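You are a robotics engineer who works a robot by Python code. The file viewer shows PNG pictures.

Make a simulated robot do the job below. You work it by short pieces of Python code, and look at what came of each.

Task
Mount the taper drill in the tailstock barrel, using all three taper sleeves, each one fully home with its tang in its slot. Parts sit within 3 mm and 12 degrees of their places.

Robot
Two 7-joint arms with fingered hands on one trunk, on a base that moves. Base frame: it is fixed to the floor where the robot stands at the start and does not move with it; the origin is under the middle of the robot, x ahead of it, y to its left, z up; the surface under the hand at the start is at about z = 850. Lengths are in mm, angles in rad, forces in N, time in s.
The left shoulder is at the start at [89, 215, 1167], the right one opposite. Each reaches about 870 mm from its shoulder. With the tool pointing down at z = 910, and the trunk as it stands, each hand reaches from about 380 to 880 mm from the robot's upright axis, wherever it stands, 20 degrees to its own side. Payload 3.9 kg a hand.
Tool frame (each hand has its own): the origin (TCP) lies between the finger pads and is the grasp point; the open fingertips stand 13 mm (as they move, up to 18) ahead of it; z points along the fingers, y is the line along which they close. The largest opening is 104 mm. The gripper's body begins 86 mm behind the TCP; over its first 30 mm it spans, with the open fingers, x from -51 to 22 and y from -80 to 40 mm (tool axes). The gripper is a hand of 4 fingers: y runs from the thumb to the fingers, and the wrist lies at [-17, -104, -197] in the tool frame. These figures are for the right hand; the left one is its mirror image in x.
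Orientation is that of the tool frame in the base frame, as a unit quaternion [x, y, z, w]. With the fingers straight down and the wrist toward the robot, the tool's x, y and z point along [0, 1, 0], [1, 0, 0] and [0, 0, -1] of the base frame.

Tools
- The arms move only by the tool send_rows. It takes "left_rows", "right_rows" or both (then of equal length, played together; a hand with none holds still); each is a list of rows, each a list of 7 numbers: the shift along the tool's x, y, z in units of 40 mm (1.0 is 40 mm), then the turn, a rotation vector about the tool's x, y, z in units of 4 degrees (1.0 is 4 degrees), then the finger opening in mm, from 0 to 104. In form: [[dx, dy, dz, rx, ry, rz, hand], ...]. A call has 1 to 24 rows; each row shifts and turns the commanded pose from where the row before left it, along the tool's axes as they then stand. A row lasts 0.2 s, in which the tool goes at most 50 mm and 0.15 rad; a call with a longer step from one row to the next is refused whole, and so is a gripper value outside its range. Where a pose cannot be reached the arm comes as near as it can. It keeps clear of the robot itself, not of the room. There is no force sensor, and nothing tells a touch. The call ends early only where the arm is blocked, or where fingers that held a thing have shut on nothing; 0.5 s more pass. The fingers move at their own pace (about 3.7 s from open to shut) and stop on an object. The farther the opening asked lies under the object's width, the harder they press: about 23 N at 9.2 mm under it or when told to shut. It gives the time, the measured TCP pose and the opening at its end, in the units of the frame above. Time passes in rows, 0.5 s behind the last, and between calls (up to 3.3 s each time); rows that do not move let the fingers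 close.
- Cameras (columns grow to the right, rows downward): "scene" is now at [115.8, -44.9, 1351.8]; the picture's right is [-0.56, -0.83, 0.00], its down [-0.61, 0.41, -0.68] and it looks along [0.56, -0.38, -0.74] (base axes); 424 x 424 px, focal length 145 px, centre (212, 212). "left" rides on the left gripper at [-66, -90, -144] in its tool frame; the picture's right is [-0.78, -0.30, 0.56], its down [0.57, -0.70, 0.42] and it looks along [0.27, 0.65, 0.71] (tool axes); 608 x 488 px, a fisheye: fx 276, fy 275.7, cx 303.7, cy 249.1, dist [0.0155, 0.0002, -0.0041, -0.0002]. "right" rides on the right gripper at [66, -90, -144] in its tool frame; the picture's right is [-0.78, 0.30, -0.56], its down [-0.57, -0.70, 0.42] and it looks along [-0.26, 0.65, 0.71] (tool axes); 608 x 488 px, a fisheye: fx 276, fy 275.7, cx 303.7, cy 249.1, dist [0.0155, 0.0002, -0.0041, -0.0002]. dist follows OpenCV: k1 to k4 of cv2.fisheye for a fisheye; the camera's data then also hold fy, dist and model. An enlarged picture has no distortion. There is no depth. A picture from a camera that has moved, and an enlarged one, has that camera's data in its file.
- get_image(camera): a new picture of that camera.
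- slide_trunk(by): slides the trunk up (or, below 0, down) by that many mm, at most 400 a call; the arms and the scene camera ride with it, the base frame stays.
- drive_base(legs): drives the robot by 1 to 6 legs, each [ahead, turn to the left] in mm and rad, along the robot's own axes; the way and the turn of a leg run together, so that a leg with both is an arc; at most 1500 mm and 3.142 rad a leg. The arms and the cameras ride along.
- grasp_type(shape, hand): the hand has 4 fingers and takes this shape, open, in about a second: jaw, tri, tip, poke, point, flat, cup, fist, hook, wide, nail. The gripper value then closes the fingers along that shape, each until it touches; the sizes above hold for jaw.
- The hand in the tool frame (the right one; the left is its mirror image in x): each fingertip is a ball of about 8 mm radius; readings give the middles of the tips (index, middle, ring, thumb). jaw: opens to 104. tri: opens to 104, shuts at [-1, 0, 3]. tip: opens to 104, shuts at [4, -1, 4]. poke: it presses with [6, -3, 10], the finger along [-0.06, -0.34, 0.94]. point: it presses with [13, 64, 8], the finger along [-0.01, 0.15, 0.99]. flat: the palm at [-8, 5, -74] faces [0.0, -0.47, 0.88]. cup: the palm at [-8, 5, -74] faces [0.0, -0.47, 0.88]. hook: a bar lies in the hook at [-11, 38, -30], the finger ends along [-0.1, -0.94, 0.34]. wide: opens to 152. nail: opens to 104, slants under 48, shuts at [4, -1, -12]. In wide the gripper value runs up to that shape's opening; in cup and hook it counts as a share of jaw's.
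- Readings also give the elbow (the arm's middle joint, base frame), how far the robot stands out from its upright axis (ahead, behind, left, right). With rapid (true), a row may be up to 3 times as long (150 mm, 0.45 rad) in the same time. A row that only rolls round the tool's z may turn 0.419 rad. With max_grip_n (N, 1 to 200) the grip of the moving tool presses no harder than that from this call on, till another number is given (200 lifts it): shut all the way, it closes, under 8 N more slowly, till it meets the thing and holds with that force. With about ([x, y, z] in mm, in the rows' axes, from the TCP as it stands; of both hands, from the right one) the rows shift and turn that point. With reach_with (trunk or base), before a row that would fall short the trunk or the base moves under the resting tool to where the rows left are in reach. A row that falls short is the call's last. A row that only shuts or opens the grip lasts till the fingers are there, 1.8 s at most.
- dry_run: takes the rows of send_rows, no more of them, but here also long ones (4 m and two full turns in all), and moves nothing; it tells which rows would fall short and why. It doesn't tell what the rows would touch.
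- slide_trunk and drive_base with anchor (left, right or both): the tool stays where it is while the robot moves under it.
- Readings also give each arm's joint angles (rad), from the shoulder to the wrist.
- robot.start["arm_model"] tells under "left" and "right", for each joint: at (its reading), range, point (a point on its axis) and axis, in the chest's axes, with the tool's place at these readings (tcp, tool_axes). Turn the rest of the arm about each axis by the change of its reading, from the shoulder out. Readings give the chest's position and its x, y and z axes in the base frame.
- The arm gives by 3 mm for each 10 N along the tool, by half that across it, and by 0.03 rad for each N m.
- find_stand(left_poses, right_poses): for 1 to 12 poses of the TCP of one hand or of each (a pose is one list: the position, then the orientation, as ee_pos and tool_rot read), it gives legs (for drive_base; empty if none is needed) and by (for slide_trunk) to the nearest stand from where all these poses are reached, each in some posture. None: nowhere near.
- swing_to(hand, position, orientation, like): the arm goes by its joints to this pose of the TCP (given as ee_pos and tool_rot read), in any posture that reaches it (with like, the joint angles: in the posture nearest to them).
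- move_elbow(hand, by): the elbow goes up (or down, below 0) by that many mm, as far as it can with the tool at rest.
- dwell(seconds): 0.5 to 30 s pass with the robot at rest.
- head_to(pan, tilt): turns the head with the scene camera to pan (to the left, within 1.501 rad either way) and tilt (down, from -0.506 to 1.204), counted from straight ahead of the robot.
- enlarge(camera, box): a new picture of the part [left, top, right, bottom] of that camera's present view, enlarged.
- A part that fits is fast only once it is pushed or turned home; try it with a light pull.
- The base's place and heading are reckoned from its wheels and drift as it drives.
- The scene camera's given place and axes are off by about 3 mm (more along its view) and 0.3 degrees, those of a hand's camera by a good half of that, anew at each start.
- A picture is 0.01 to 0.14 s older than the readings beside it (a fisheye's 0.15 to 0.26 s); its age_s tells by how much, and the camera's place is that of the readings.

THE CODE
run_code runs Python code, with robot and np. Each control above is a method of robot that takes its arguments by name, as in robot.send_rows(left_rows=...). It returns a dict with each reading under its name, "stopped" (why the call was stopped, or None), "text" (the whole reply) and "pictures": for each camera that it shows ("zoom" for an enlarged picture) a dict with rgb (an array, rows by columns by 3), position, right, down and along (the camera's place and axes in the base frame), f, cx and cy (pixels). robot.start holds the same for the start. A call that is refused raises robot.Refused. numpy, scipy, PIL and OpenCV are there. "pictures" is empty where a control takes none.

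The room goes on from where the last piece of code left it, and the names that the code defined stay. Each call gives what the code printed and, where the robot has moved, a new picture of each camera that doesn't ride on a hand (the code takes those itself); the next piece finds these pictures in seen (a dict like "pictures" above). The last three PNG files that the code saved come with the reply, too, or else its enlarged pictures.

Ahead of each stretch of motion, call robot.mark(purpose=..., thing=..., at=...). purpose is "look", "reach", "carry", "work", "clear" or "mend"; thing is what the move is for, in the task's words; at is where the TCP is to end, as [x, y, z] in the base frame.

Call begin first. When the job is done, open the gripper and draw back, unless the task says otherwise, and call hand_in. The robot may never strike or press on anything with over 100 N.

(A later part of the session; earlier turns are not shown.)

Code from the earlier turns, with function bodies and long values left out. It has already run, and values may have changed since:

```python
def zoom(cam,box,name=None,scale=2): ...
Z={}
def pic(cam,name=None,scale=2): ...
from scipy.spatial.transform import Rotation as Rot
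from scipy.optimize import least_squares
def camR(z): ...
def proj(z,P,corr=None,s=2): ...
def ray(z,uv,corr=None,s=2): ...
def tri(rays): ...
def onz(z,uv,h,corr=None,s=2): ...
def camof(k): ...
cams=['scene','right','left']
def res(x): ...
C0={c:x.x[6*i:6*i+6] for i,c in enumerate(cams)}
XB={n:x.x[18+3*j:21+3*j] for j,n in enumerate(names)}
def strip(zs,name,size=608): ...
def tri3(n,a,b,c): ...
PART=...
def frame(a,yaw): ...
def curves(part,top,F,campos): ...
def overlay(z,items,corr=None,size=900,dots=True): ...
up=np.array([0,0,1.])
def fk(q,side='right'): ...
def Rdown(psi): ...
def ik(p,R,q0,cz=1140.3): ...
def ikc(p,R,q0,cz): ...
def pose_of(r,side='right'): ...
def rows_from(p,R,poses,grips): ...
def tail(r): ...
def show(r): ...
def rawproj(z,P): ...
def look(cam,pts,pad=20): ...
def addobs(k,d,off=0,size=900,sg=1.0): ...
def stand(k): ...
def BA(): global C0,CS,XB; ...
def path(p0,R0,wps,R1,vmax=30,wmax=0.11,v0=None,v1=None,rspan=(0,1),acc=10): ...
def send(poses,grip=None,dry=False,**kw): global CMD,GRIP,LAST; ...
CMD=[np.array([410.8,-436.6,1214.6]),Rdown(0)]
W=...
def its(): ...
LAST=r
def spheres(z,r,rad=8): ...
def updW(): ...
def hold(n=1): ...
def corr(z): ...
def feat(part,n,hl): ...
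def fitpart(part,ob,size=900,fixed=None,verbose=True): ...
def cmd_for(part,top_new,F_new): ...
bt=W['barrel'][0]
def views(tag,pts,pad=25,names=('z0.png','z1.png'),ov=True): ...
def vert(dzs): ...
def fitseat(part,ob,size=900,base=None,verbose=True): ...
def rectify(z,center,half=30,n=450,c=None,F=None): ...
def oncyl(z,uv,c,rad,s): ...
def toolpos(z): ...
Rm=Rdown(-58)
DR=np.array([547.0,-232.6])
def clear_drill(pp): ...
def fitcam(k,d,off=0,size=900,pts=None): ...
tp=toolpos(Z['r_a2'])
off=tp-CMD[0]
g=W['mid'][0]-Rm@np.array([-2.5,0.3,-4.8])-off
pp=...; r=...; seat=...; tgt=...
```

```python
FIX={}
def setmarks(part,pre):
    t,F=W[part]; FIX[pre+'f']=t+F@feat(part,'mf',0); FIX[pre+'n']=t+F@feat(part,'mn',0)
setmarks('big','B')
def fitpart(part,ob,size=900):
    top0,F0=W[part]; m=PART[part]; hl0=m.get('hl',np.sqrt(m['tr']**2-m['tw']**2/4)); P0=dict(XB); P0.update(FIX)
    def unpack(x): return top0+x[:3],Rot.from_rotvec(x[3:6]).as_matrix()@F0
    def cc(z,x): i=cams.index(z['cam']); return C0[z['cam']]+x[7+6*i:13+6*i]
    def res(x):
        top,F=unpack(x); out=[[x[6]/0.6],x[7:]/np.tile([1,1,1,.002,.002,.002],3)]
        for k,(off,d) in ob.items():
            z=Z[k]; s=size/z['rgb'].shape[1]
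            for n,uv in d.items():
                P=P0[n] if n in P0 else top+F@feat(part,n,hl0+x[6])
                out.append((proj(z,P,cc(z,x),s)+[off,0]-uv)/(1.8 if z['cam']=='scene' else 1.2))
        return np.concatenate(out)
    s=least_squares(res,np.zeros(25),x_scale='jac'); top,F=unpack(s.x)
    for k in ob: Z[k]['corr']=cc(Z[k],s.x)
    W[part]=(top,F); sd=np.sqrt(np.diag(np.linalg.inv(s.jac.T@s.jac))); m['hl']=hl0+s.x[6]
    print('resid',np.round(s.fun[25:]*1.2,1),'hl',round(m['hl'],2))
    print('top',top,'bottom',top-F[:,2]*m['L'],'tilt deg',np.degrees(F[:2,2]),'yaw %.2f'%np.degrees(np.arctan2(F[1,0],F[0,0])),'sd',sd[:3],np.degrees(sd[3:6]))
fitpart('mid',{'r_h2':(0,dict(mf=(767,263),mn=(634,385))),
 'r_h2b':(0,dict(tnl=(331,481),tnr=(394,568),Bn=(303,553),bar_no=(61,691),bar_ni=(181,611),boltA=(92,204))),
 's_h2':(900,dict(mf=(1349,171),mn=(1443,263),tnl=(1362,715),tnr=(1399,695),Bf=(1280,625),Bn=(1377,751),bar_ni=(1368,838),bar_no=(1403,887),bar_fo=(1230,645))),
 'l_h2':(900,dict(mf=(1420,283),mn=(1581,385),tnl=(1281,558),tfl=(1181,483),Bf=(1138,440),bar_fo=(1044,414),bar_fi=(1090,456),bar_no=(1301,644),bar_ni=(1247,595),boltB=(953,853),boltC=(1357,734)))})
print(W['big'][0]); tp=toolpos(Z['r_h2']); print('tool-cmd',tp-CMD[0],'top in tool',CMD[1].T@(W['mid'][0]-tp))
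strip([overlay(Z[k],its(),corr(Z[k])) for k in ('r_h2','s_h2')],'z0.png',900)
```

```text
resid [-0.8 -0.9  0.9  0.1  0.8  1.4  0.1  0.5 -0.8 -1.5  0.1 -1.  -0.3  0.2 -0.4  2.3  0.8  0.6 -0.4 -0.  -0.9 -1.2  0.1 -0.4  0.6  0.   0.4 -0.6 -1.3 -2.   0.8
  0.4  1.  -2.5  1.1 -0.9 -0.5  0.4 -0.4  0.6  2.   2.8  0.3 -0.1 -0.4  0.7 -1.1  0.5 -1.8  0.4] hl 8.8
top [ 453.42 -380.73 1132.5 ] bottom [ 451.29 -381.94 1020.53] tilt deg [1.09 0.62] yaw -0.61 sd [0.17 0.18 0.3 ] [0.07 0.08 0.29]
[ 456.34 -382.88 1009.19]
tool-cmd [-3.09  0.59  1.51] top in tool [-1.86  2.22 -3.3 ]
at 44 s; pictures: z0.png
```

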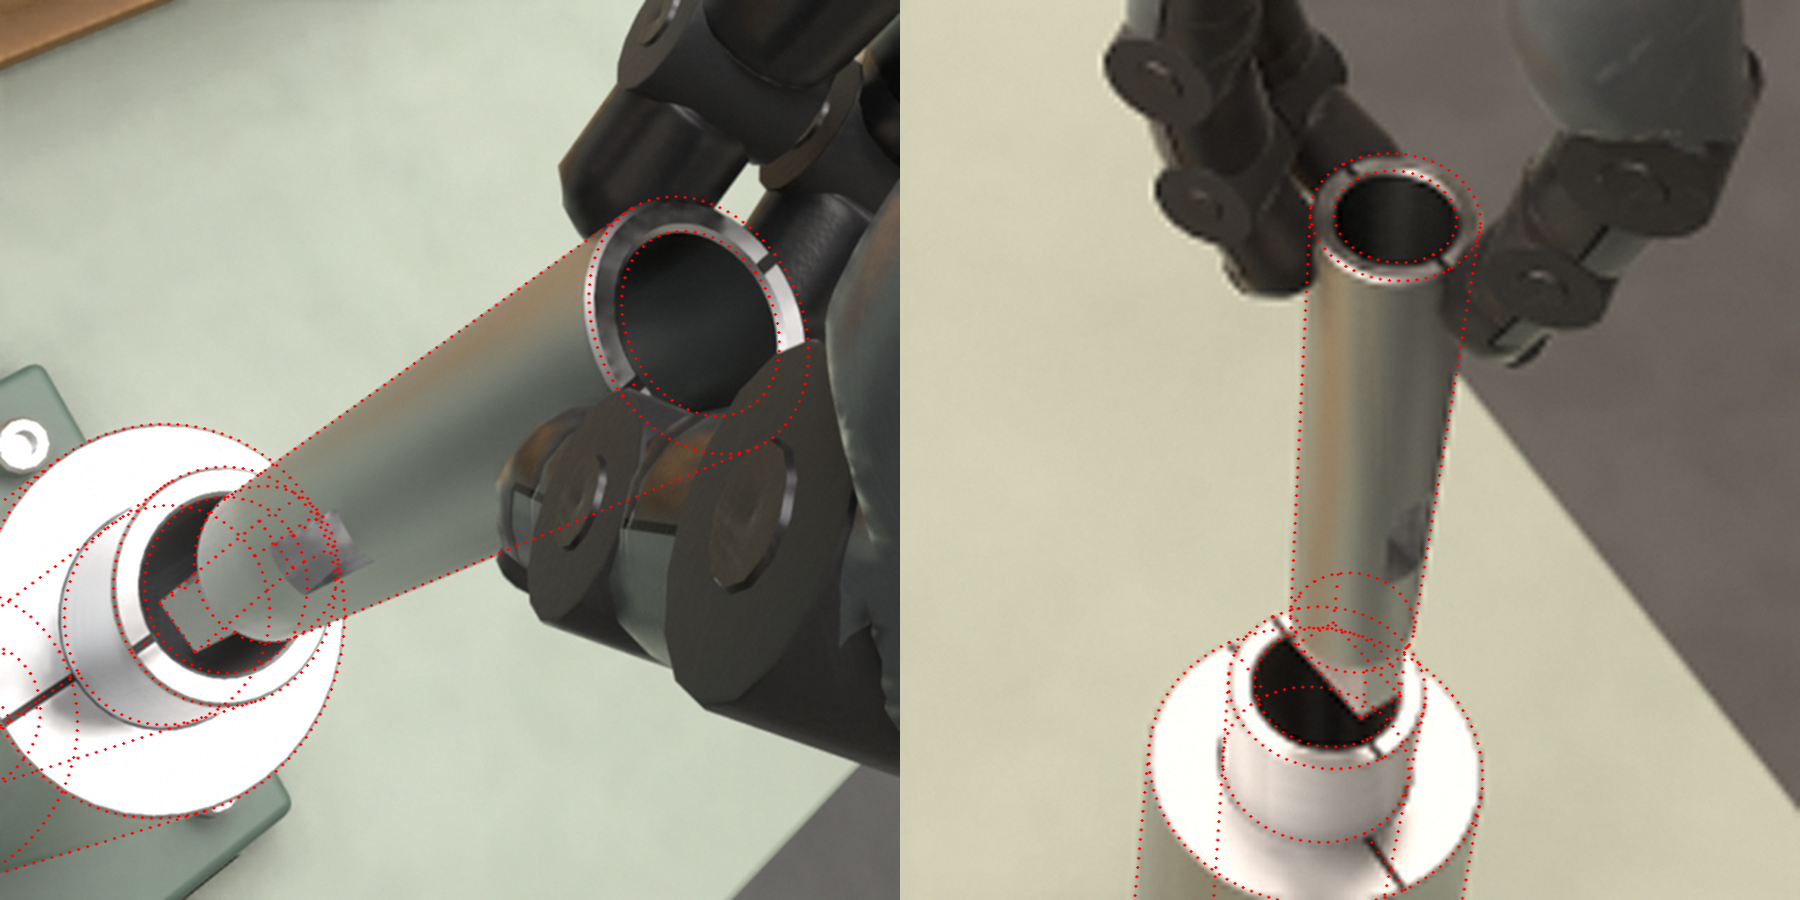

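```python
FM=frame(up,np.radians(-4.9))
pa,Ra=cmd_for('mid',seat+[-0.5,0,112+3],FM)
pp=path(*CMD,[pa],Ra,vmax=5,acc=3)
r=send(pp+[pp[-1]]*2)
W['mid']=(seat+[0,0,115],FM)
Z['r_h3']=look('right',[bt,CMD[0]-[0,0,-5]],26)
Z['r_h3b']=look('right',[bt,seat+[0,0,25]],28)
Z['s_h3']=look('scene',[bt,CMD[0]],28)
Z['l_h3']=look('left',[bt,CMD[0]],28)
strip([overlay(Z[k],its()[2:3],corr(Z[k])) for k in ('r_h3','s_h3')],'z0.png',900)
strip([overlay(Z[k],[],corr(Z[k])) for k in ('r_h3b','l_h3')],'z1.png',900)
```

```text
t 45.0 stopped None | pos [ 455.2 -381.8 1121.1] psi 19.22 z-axis [1.12 0.19] grip 14.1
  q [-0.356, 0.869, 0.127, 2.173, 0.929, -1.047, -0.065] elbow [7.2, -445.4, 1289.7] chest [1.2, -0.7, 1465.1]
  tips [[8.6, 14.6, 4.1], [-10.8, 13.4, 4.5], [-30.5, -3.9, -63.7], [0.2, -16.1, 2.7]]
  rows 5 cmd [ 456.27 -382.61 1119.39] meas-cmd [-1.07  0.81  1.71] [-0.35  0.01  0.22]
at 45 s; pictures: scene, z0.png, z1.png
```

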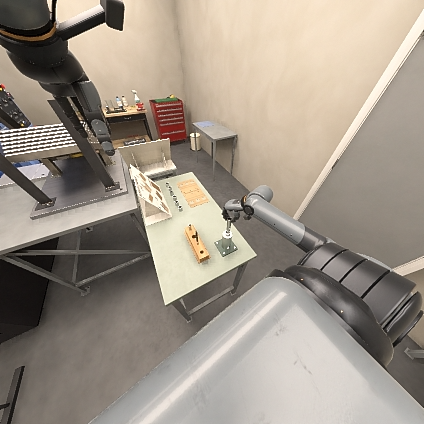

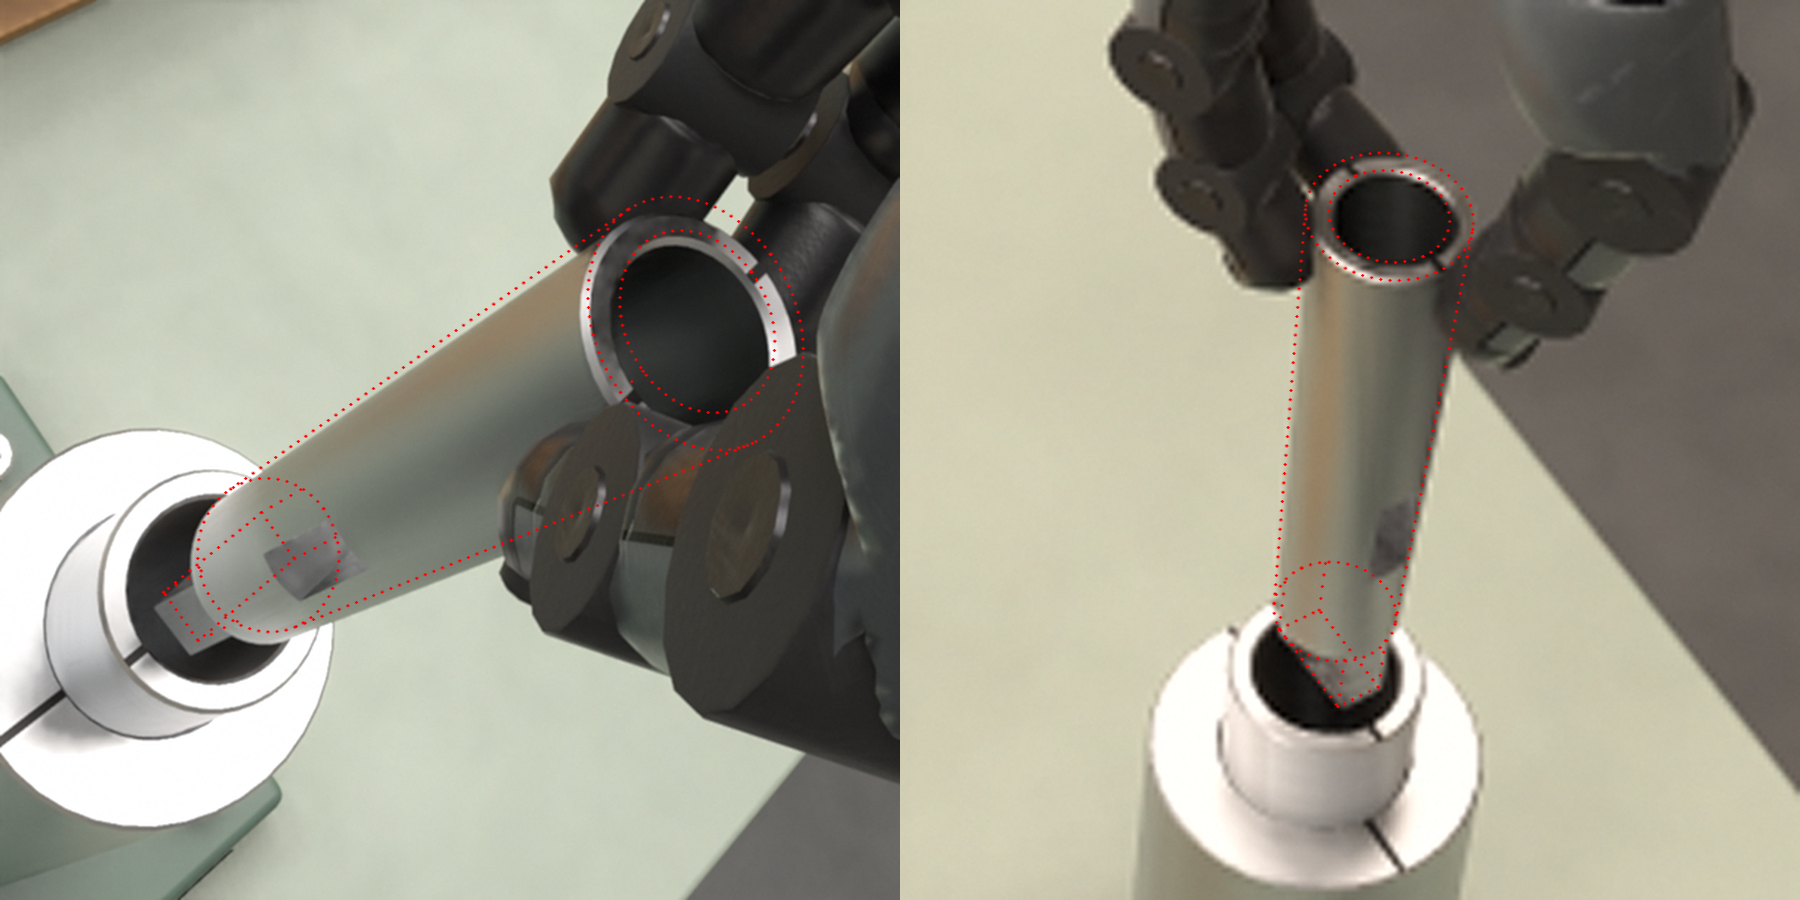

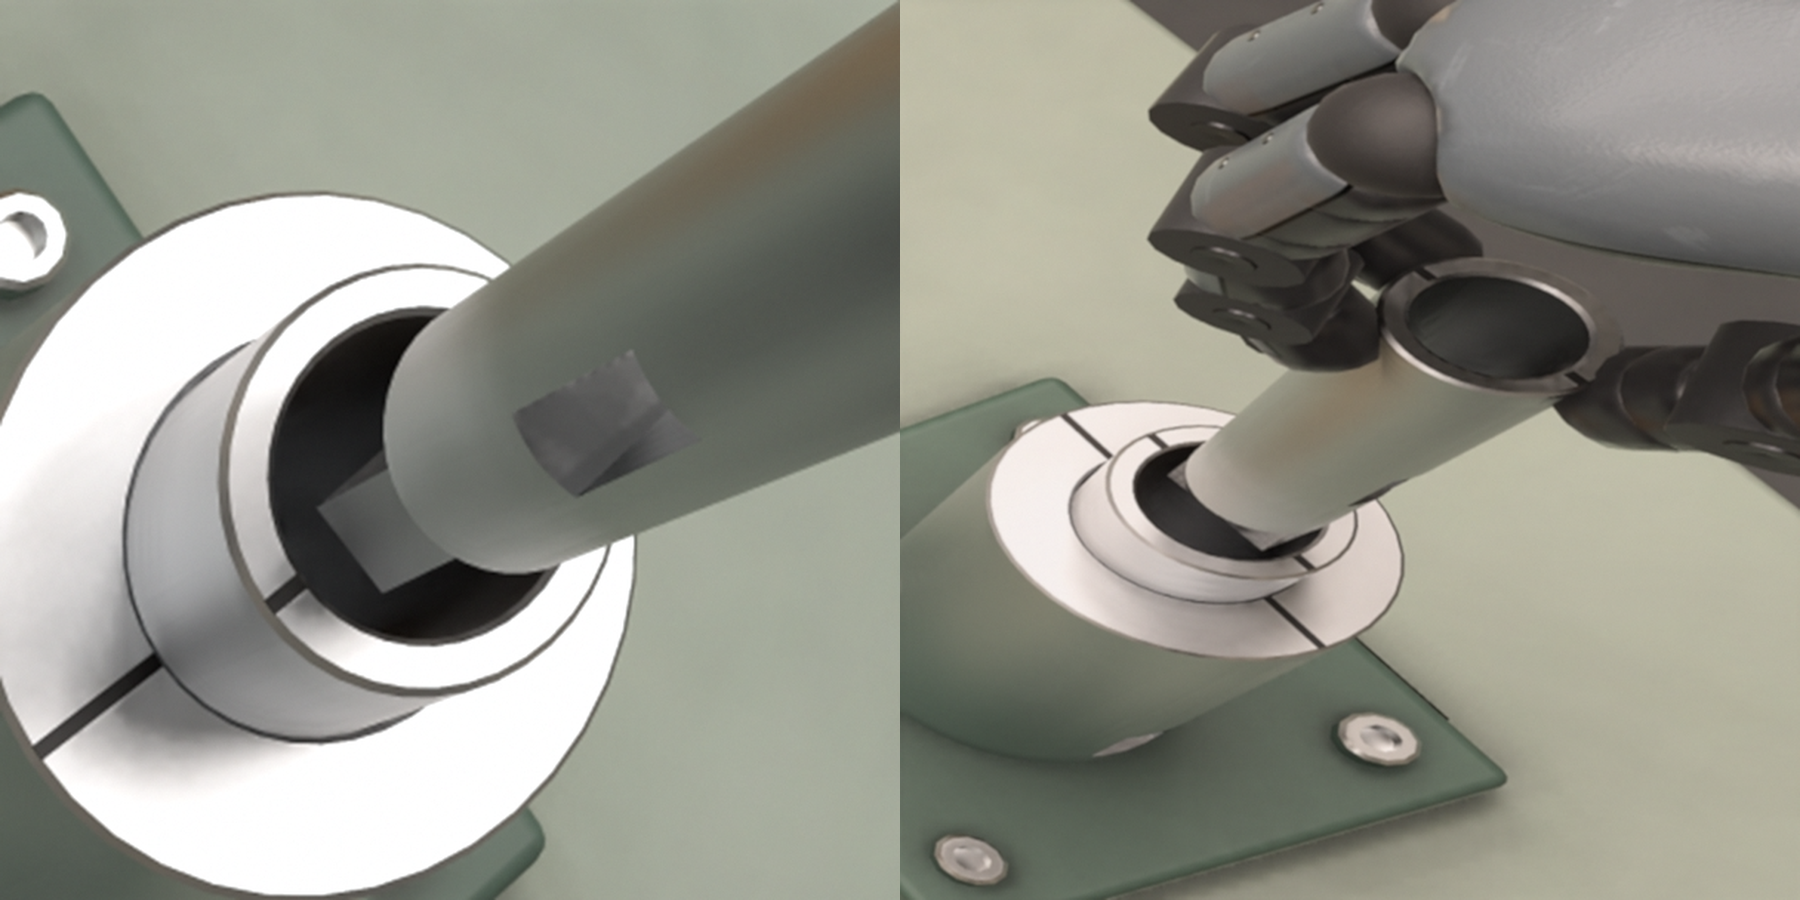

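```python
fitpart('mid',{'r_h3':(0,dict(mf=(759,275),mn=(631,400))),
 'r_h3b':(0,dict(tnl=(317,508),tnr=(384,592),Bn=(287,595),bar_no=(37,751),bar_ni=(158,661))),
 's_h3':(900,dict(mf=(1349,170),mn=(1438,262),tnl=(1341,709),Bn=(1377,732),bar_ni=(1368,820),bar_no=(1403,870),bar_fo=(1230,627))),
 'l_h3':(900,dict(mf=(1424,273),mn=(1575,379),tnl=(1263,550),tfl=(1168,474),Bf=(1157,441),Bn=(1306,564),bar_fo=(1062,415),bar_fi=(1109,457),bar_no=(1323,647),bar_ni=(1268,598),boltB=(970,860),boltC=(1379,739)))})
top,F=W['mid']; err=(top-F[:,2]*112-seat)[:2]
print('err',err)
if np.linalg.norm(err)<2.0:
    pa,Ra=cmd_for('mid',seat+[0,0,110],FM)
    pb,Rb=cmd_for('mid',seat+[0,0,38],FM)
    pc,Rc=cmd_for('mid',seat+[0,0,23],FM)
    pp=path(*CMD,[pa],Ra,vmax=4,acc=3,v1=4)+path(pa,Ra,[pb],Rb,vmax=13,acc=4,v0=5,v1=5)+path(pb,Rb,[pc],Rc,vmax=4,acc=3,v0=4)
    r=send(pp+[pp[-1]])
    W['mid']=(seat+[0,0,23],FM)
    views('j1',[seat+[0,0,25],bt-[0,0,115]],32); print(r['chest axes'])
```

```text
resid [-2.2 -0.2 -0.7 -0.8  2.3  2.4 -0.5 -1.   0.6 -1.5 -0.9  1.7  0.9  1.3 -1.1 -0.4 -0.1 -0.3  0.4 -0.5  0.2 -0.4 -1.6 -0.5  0.7  0.2  0.6 -2.3  1.5 -1.5  0.3
  0.3 -1.5 -0.9  0.2  0.4  2.2  3.1  0.2  0.4 -0.2  0.5 -0.6  0.1 -1.8  0.4] hl 8.87
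top [ 456.2  -383.52 1123.92] bottom [ 455.6  -382.89 1011.92] tilt deg [ 0.31 -0.32] yaw -3.14 sd [0.17 0.19 0.31] [0.08 0.08 0.29]
err [-0.74 -0.  ]
t 47.9 stopped None | pos [ 456.7 -382.1 1028.1] psi 17.41 z-axis [1.53 0.15] grip 13.7
  q [-0.332, 0.766, -0.038, 1.986, 0.782, -0.867, -0.115] elbow [6.6, -418.9, 1262.8] chest [1.2, -0.7, 1465.1]
  tips [[8.6, 14.6, 4.1], [-10.8, 13.4, 4.5], [-30.5, -3.9, -63.7], [0.2, -16.4, 3.0]]
  rows 14 cmd [ 456.46 -382.   1027.66] meas-cmd [ 0.24 -0.1   0.44] [-0.02 -0.09  0.16]
[[1.0, -0.0001, -0.0002], [0.0001, 1.0, 0.0003], [0.0002, -0.0003, 1.0]]
at 48 s; pictures: scene, z0.png, z1.png
```

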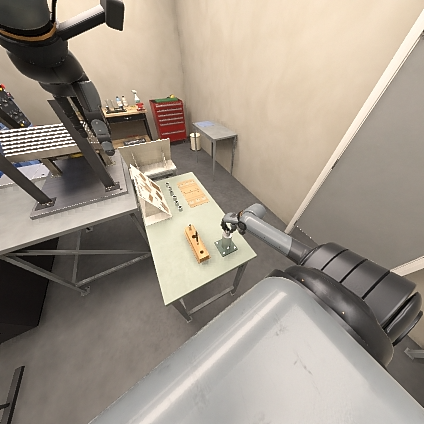

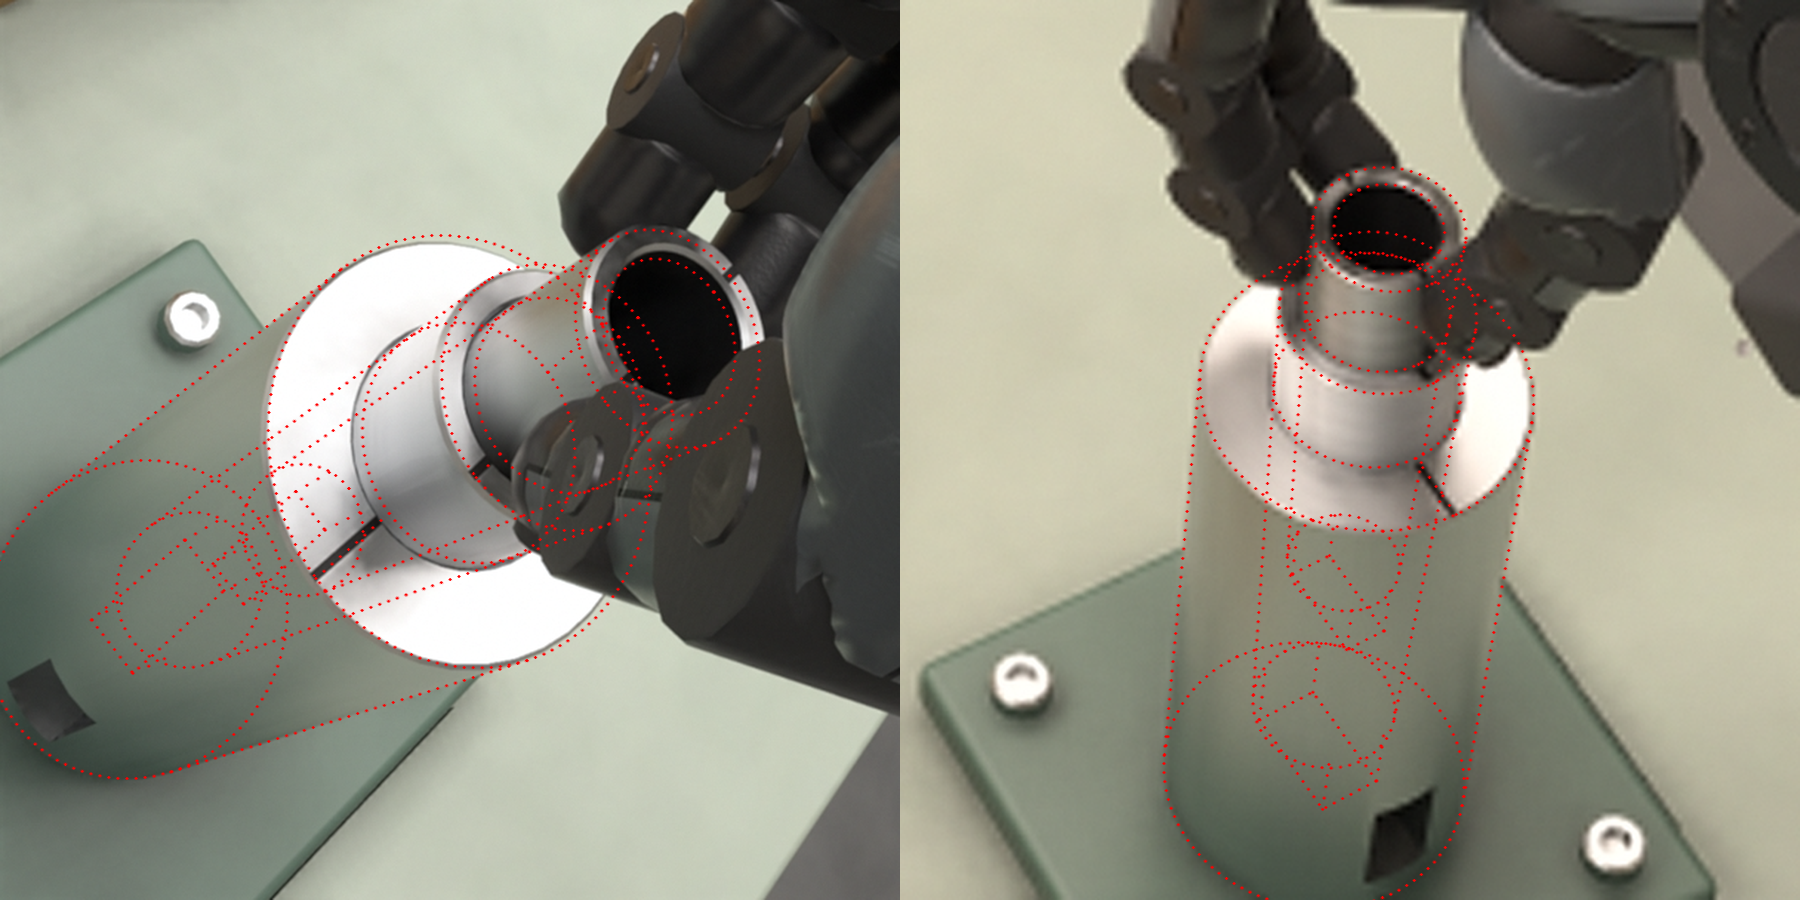

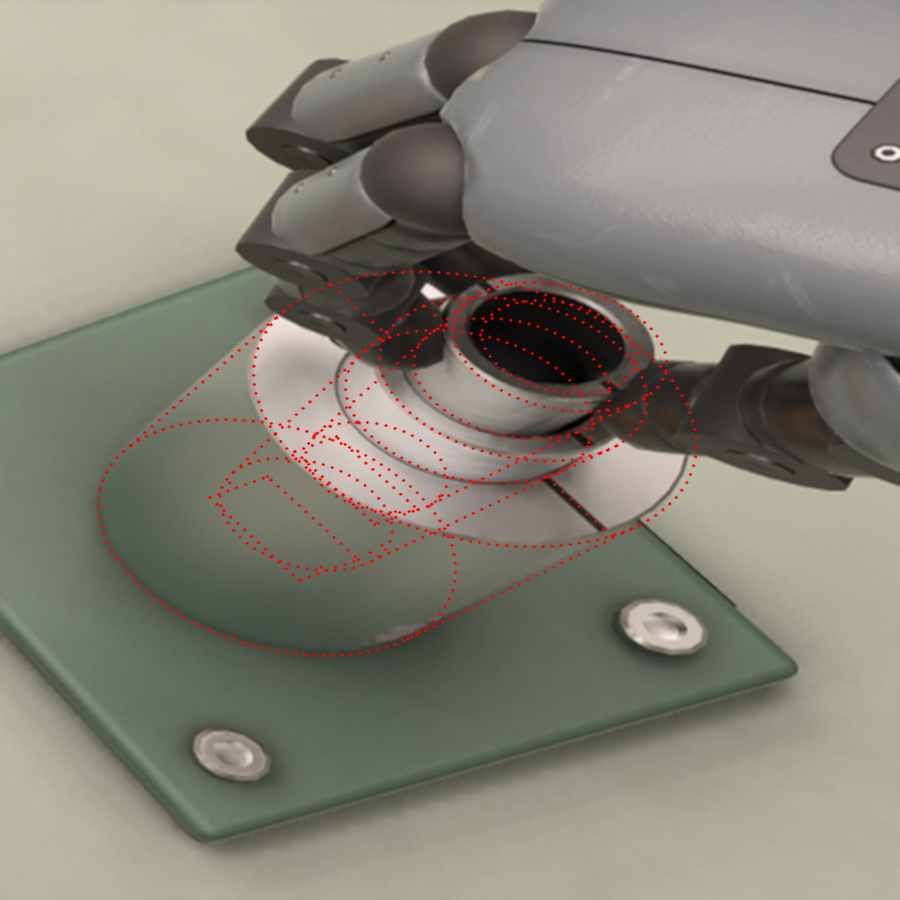

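```python
robot.mark(purpose='work',thing='middle taper sleeve',at=[456.5,-382,1021])
z_home=CMD[0][2]-5
r=send(vert([-4,-5,-5,-5,-4,-3,0,0,0,0])); print(r['chest axes'])
W['mid']=(seat+[0,0,18],FM)
for c,pre in (('right','r_'),('scene','s_'),('left','l_')): Z[pre+'j2']=look(c,[seat+[0,0,25],bt-[0,0,115]],32)
if not r['stopped']:
    r=send(vert([7,7,5,2.5,1.5,0,0])); print(r['chest axes'])
for c,pre in (('right','r_'),('scene','s_'),('left','l_')): Z[pre+'j3']=look(c,[seat+[0,0,25],bt-[0,0,115]],32)
for i,pre in enumerate(('r_','s_','l_')): strip([Z[pre+'j2'],Z[pre+'j3']],f'z{i}.png',900)
```

```text
t 50.0 stopped None | pos [ 457.8 -381.2 1019.3] psi 17.59 z-axis [ 2.68 -0.4 ] grip 16.0
  q [-0.319, 0.75, -0.059, 1.95, 0.764, -0.826, -0.136] elbow [8.7, -417.6, 1256.4] chest [-4.2, 3.2, 1465.6]
  tips [[7.6, 14.4, 2.7], [-10.3, 11.7, 2.0], [-30.5, -3.9, -63.7], [-0.1, -18.3, 2.5]]
  rows 10 cmd [ 456.46 -382.   1001.66] meas-cmd [ 1.34  0.8  17.64] [-0.59 -1.24  0.31]
[[1.0, -0.0001, 0.003], [0.0001, 1.0, -0.0021], [-0.003, 0.0021, 1.0]]
t 51.6 stopped None | pos [ 456.1 -382.4 1026. ] psi 17.25 z-axis [ 1.56 -0.01] grip 14.5
  q [-0.333, 0.766, -0.044, 1.979, 0.782, -0.855, -0.119] elbow [7.8, -418.0, 1261.5] chest [-0.6, 0.3, 1465.1]
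  tips [[8.1, 14.7, 2.7], [-10.0, 13.1, 2.8], [-30.5, -3.9, -63.7], [-0.5, -17.5, 2.1]]
  rows 7 cmd [ 456.46 -382.   1024.66] meas-cmd [-0.36 -0.4   1.34] [-0.18 -0.11 -0.  ]
[[1.0, 0.0001, -0.0004], [-0.0001, 1.0, 0.0003], [0.0004, -0.0003, 1.0]]
at 52 s; pictures: scene, z0.png, z1.png, z2.png
```

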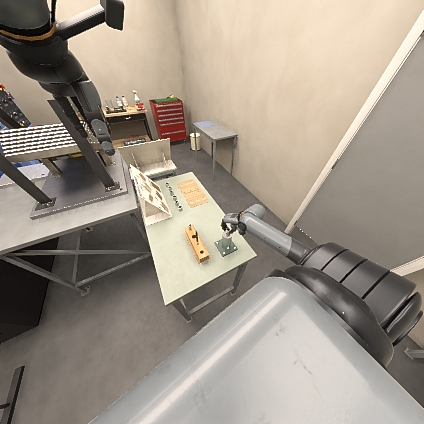

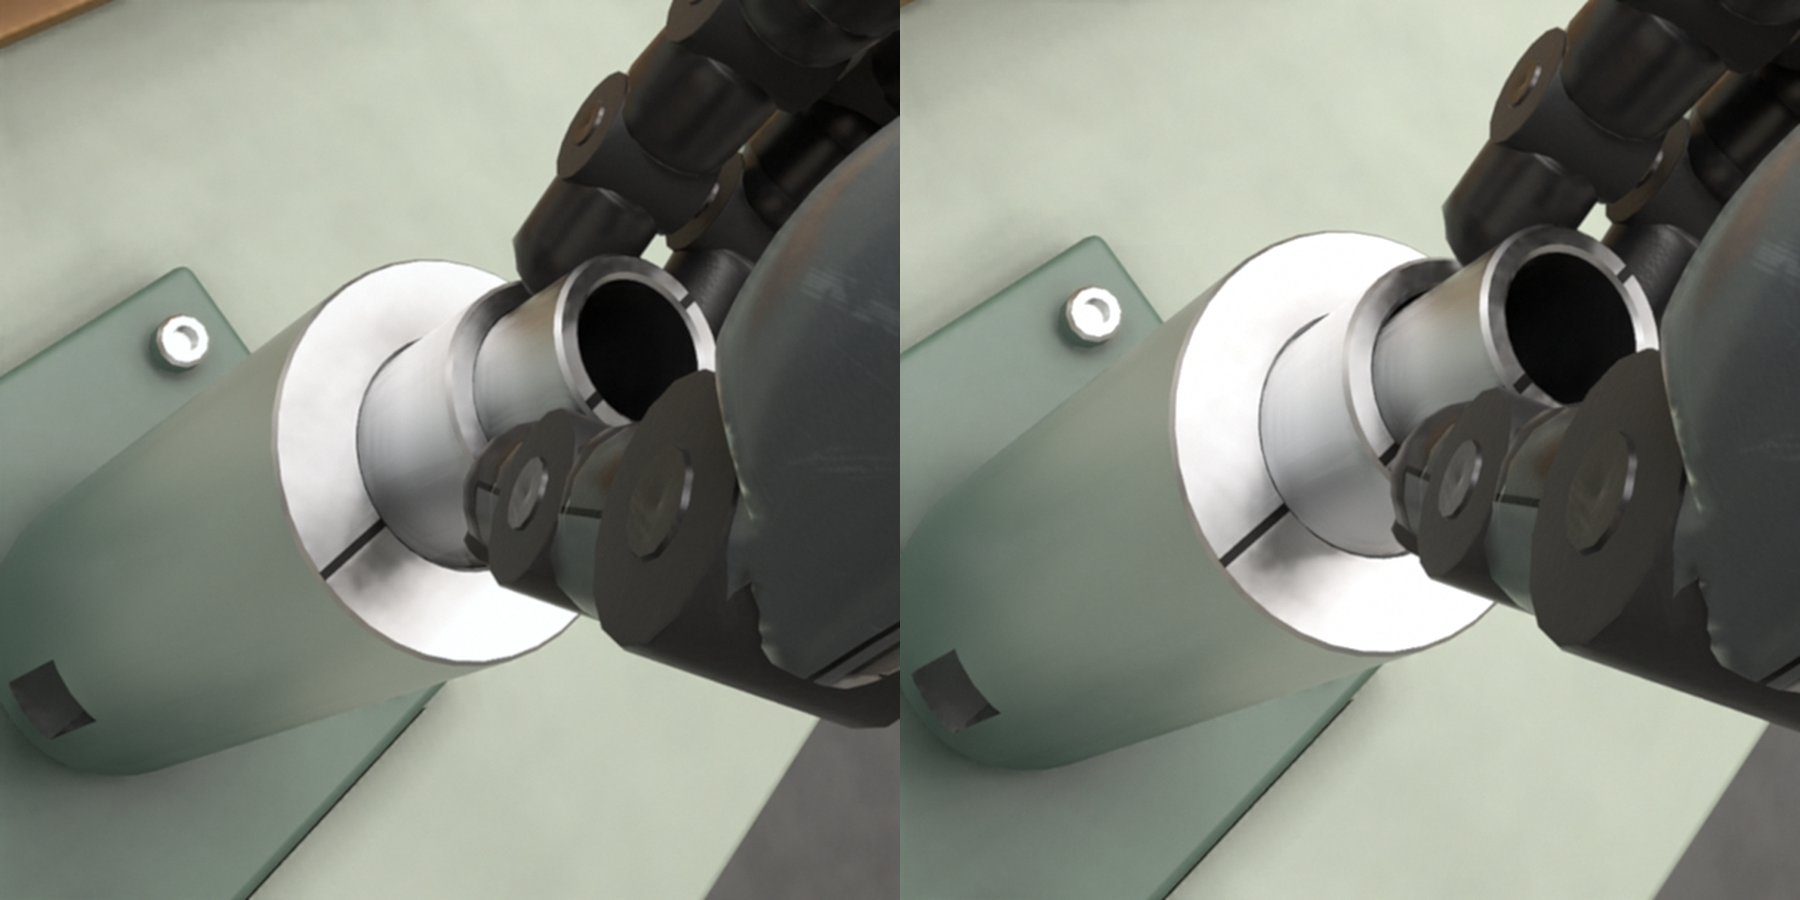

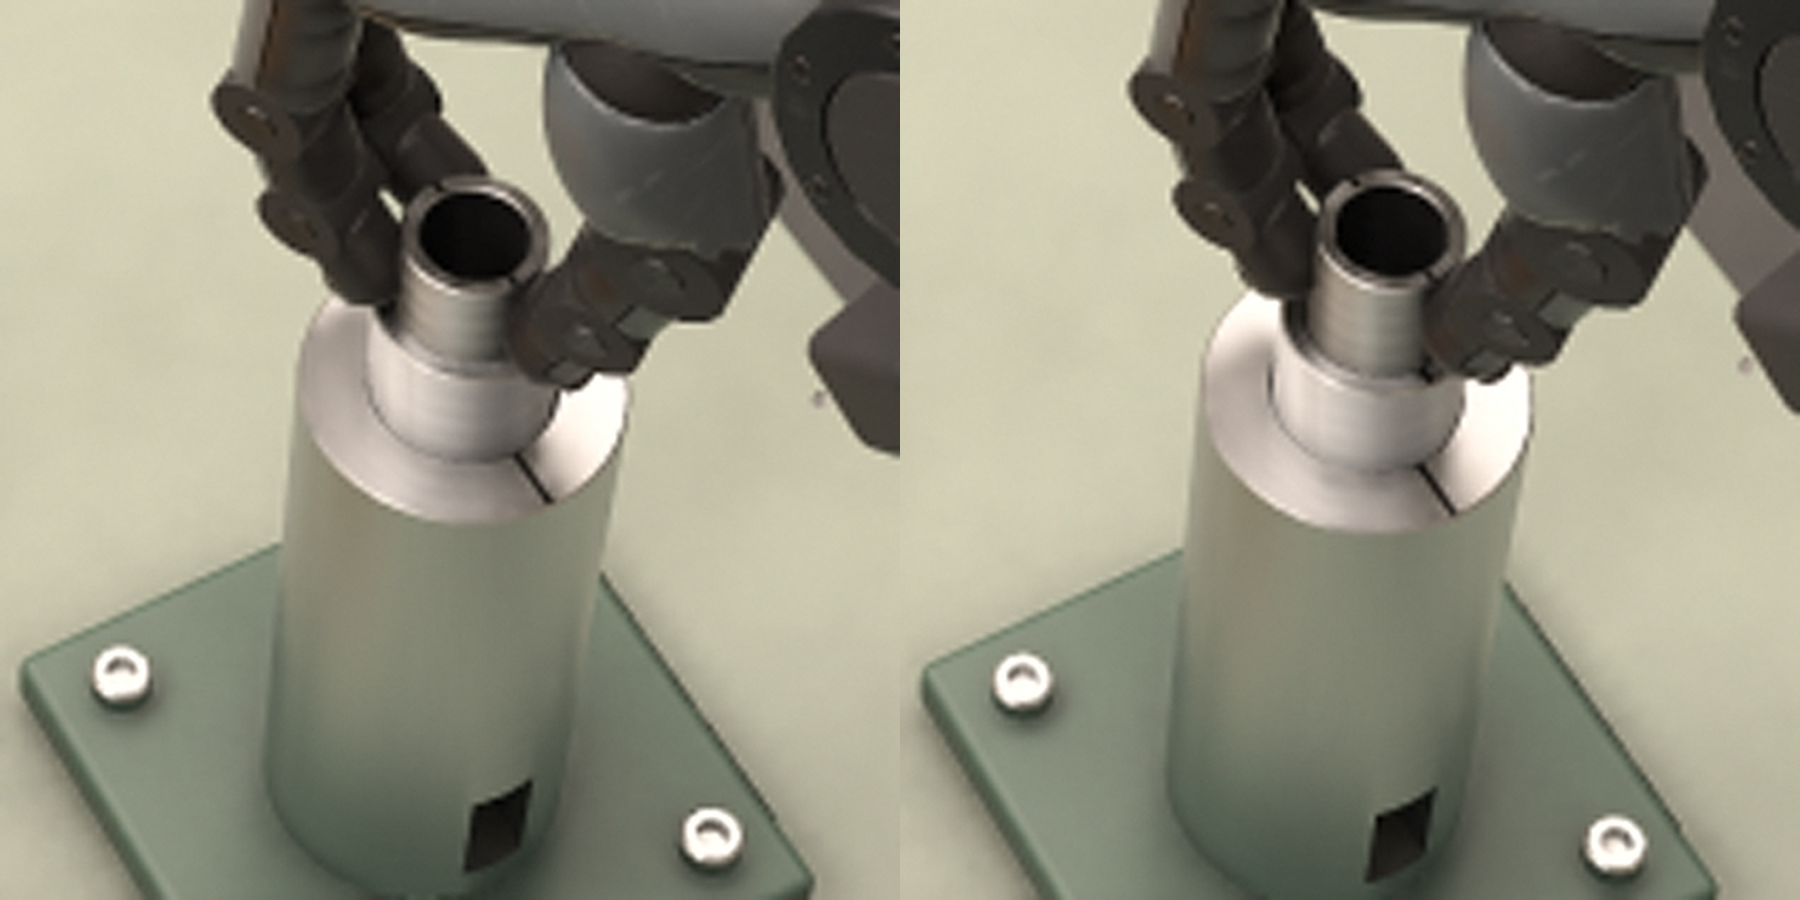

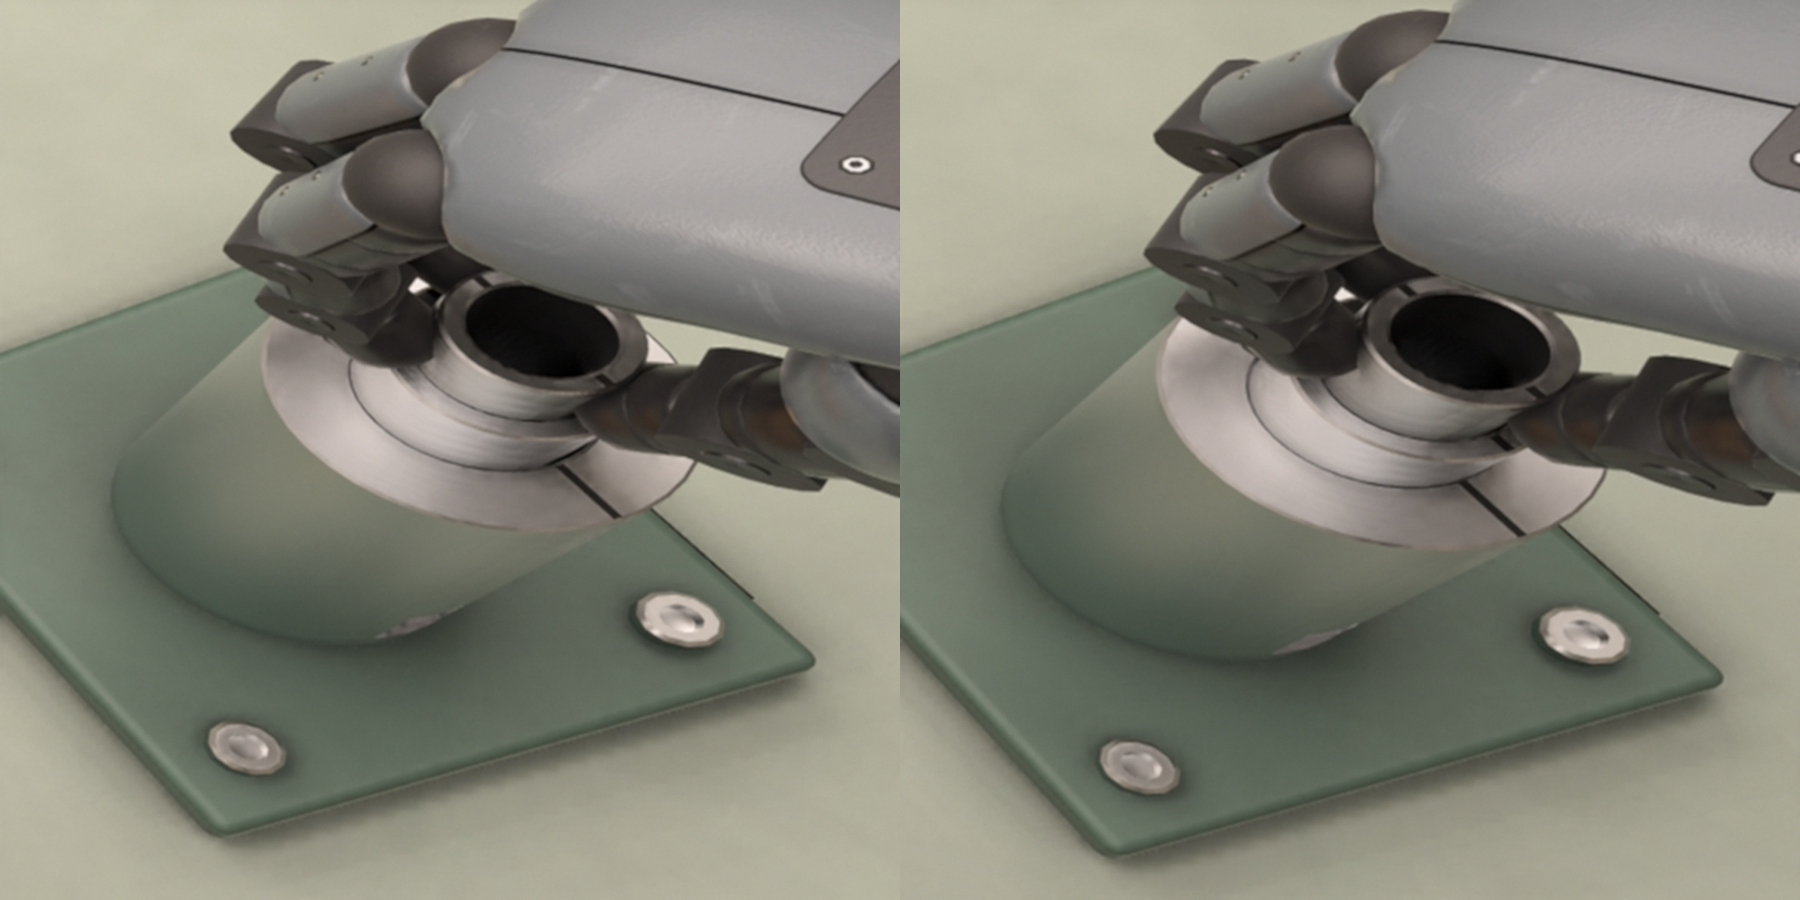

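```python
fitseat('mid',{'r_j2':(0,dict(mf=(689,299),mn=(594,402),bar_no=(322,576),bar_ni=(384,523),boltA=(183,341))),
 's_j2':(0,dict(mf=(441,190),mn=(517,276),bar_no=(552,504),bar_ni=(516,455),boltA=(122,673),boltC=(712,836))),
 'l_j2':(0,dict(mn=(605,380),bar_no=(619,517),bar_ni=(560,466),boltB=(247,748),boltC=(680,619)))},verbose=False)
fitseat('mid',{'r_j3':(900,dict(mf=(1626,274),mn=(1523,384),bar_no=(1222,564),bar_ni=(1287,508),boltA=(1094,314))),
 's_j3':(900,dict(mf=(1357,184),mn=(1433,272),bar_no=(1455,514),bar_ni=(1419,465),boltA=(1023,681),boltC=(1616,844))),
 'l_j3':(900,dict(mf=(1406,288),mn=(1536,390),bar_no=(1523,535),bar_ni=(1463,481),boltB=(1140,767),boltC=(1584,635)))},verbose=False)
# depth of the slot floor of each sleeve under its rim, from the windows
def onpart(z,uv,part,top,F,s):
    p,d=ray(z,uv,corr(z),s); p=F.T@(p-top); d=F.T@d; m=PART[part]; h=-60
    for _ in range(6):
        rad=m['rt']+m['k']*h; a=d[:2]@d[:2]; b=p[:2]@d[:2]; t=(-b-np.sqrt(b*b-a*(p[:2]@p[:2]-rad*rad)))/a; h=(p+t*d)[2]
    return p+t*d
Fh=frame([np.radians(-0.39),0,1],np.radians(-4.85))
for uv in ((527,409),(607,504),(647,351),(729,454)): print('big window',onpart(Z['r_h1b'],uv,'big',np.array([456.98,-384.5,1139.31]),Fh,900/608))
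Fh=frame([np.radians(1.09),np.radians(0.62),1],np.radians(-0.61))
for uv in ((521,385),(585,469),(639,316),(705,410)): print('mid window',onpart(Z['r_h2b'],uv,'mid',np.array([453.42,-380.73,1132.5]),Fh,900/608))
```

```text
mid offset [ 0.78  0.38 41.25] yaw -3.93 sd 0.27 0.43 rms px 1.68
mid offset [ 0.04 -0.41 45.95] yaw -3.67 sd 0.27 0.35 rms px 1.43
big window [-13.04   4.27 -95.57]
big window [-12.98  -4.46 -95.38]
big window [-13.66   4.24 -73.22]
big window [-13.58  -4.44 -73.62]
mid window [ -9.9    3.35 -76.17]
mid window [ -9.78  -3.69 -76.01]
mid window [-10.34   3.54 -56.91]
mid window [-10.28  -3.69 -57.23]
at 52 s; pictures: none, as the robot has not moved
```

```python
robot.mark(purpose='work',thing='middle taper sleeve',at=[456.5,-382,1020])
r=send(vert([5,5,0,-8,-9,-8,-5,0,0,0,0,7,6]))
robot.mark(purpose='clear',thing='middle taper sleeve',at=[457,-381,1058])
r=send(hold(1),38)
Rs=Rdown(52); tgt=W['sm'][0]-Rs@np.array([-1.8,1.5,0])+[0,0,32]
pp=path(*CMD,[(458,-381,1056),(535,-335,1066),(630,-268,1035),(tgt[0]-3,tgt[1]-2,1000),tgt],Rs,vmax=28,acc=7,wmax=0.14,rspan=(0.1,0.9))
print('drill clearance',clear_drill(pp))
d=send(pp+[(tgt-[0,0,37],Rs),(tgt+[0,0,30],Rs),(np.array([456,-383,1128.]),Rdown(25))],36,dry=True)
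if 'every row is in reach' in d['text']:
    robot.mark(purpose='reach',thing='small taper sleeve',at=[float(tgt[0]),float(tgt[1]),945])
    r=send(pp+[pp[-1]]*2,38)
    Z['r_a3']=look('right',[W['sm'][0],W['sm'][0]-[0,0,50],CMD[0],XB['blk_fl']],22)
    Z['s_a3']=look('scene',[W['sm'][0],CMD[0]],40)
    Z['l_b3']=look('left',[bt+[0,0,45],bt-[0,0,115]],32)
    Z['s_b3']=look('scene',[bt+[0,0,45],bt-[0,0,115]],32)
    strip([overlay(Z[k],its()+spheres(Z[k],LAST),corr(Z[k])) for k in ('r_a3','s_a3')],'z0.png',900)
    strip([overlay(Z[k],[],corr(Z[k])) for k in ('l_b3','s_b3')],'z1.png',900)
    z=look('scene',[W['sm'][0],CMD[0]+[-120,0,150],[547,-233,950]],50); strip([z],'z2.png',800)
```

```text
t 54.5 stopped None | pos [ 457.1 -380.1 1020.5] psi 17.41 z-axis [1.53 0.15] grip 15.4
  q [-0.332, 0.764, -0.052, 1.97, 0.78, -0.845, -0.12] elbow [6.1, -422.8, 1261.9] chest [-0.4, 0.2, 1464.7]
  tips [[8.4, 13.9, 3.1], [-11.0, 11.9, 2.8], [-30.5, -3.9, -63.7], [0.9, -17.9, 2.4]]
  rows 13 cmd [ 456.46 -382.   1017.66] meas-cmd [0.64 1.9  2.84] [-0.02 -0.09  0.16]
t 56.7 stopped None | pos [ 456.8 -380.7 1018.8] psi 17.41 z-axis [1.19 0.26] grip 39.5
  q [-0.326, 0.766, -0.054, 1.962, 0.787, -0.848, -0.124] elbow [9.8, -419.8, 1258.6] chest [-1.0, 0.6, 1465.1]
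  tips [[8.7, 26.4, 4.1], [-11.1, 27.8, 2.7], [-29.9, -7.1, -53.8], [0.4, -28.1, 3.5]]
  rows 1 cmd [ 456.46 -382.   1017.66] meas-cmd [0.34 1.3  1.14] [0.09 0.26 0.16]
drill clearance 55.469018082745734
18 rows; every row is in reach
right fingertips at the last pose, as now bent (base frame): [[476.0, -363.0, 1125.0], [485.0, -381.0, 1126.0], [462.0, -413.0, 1183.0], [430.0, -394.0, 1126.0]]
t 60.2 stopped None | pos [ 662.8 -243.7  982. ] psi 51.93 z-axis [-0.07  0.15] grip 39.5
  q [0.642, 0.52, -0.475, 0.953, 1.239, -0.96, -0.894] elbow [274.4, -330.6, 1281.8] chest [-0.7, 0.7, 1465.1]
  tips [[8.7, 26.4, 4.1], [-11.1, 27.8, 2.7], [-29.9, -7.1, -53.8], [0.4, -28.1, 3.5]]
  rows 17 cmd [ 661.65 -244.74  980.99] meas-cmd [1.15 1.04 1.01] [ 0.15  0.07 -0.07]
at 60 s; pictures: scene, z0.png, z1.png, z2.png
```

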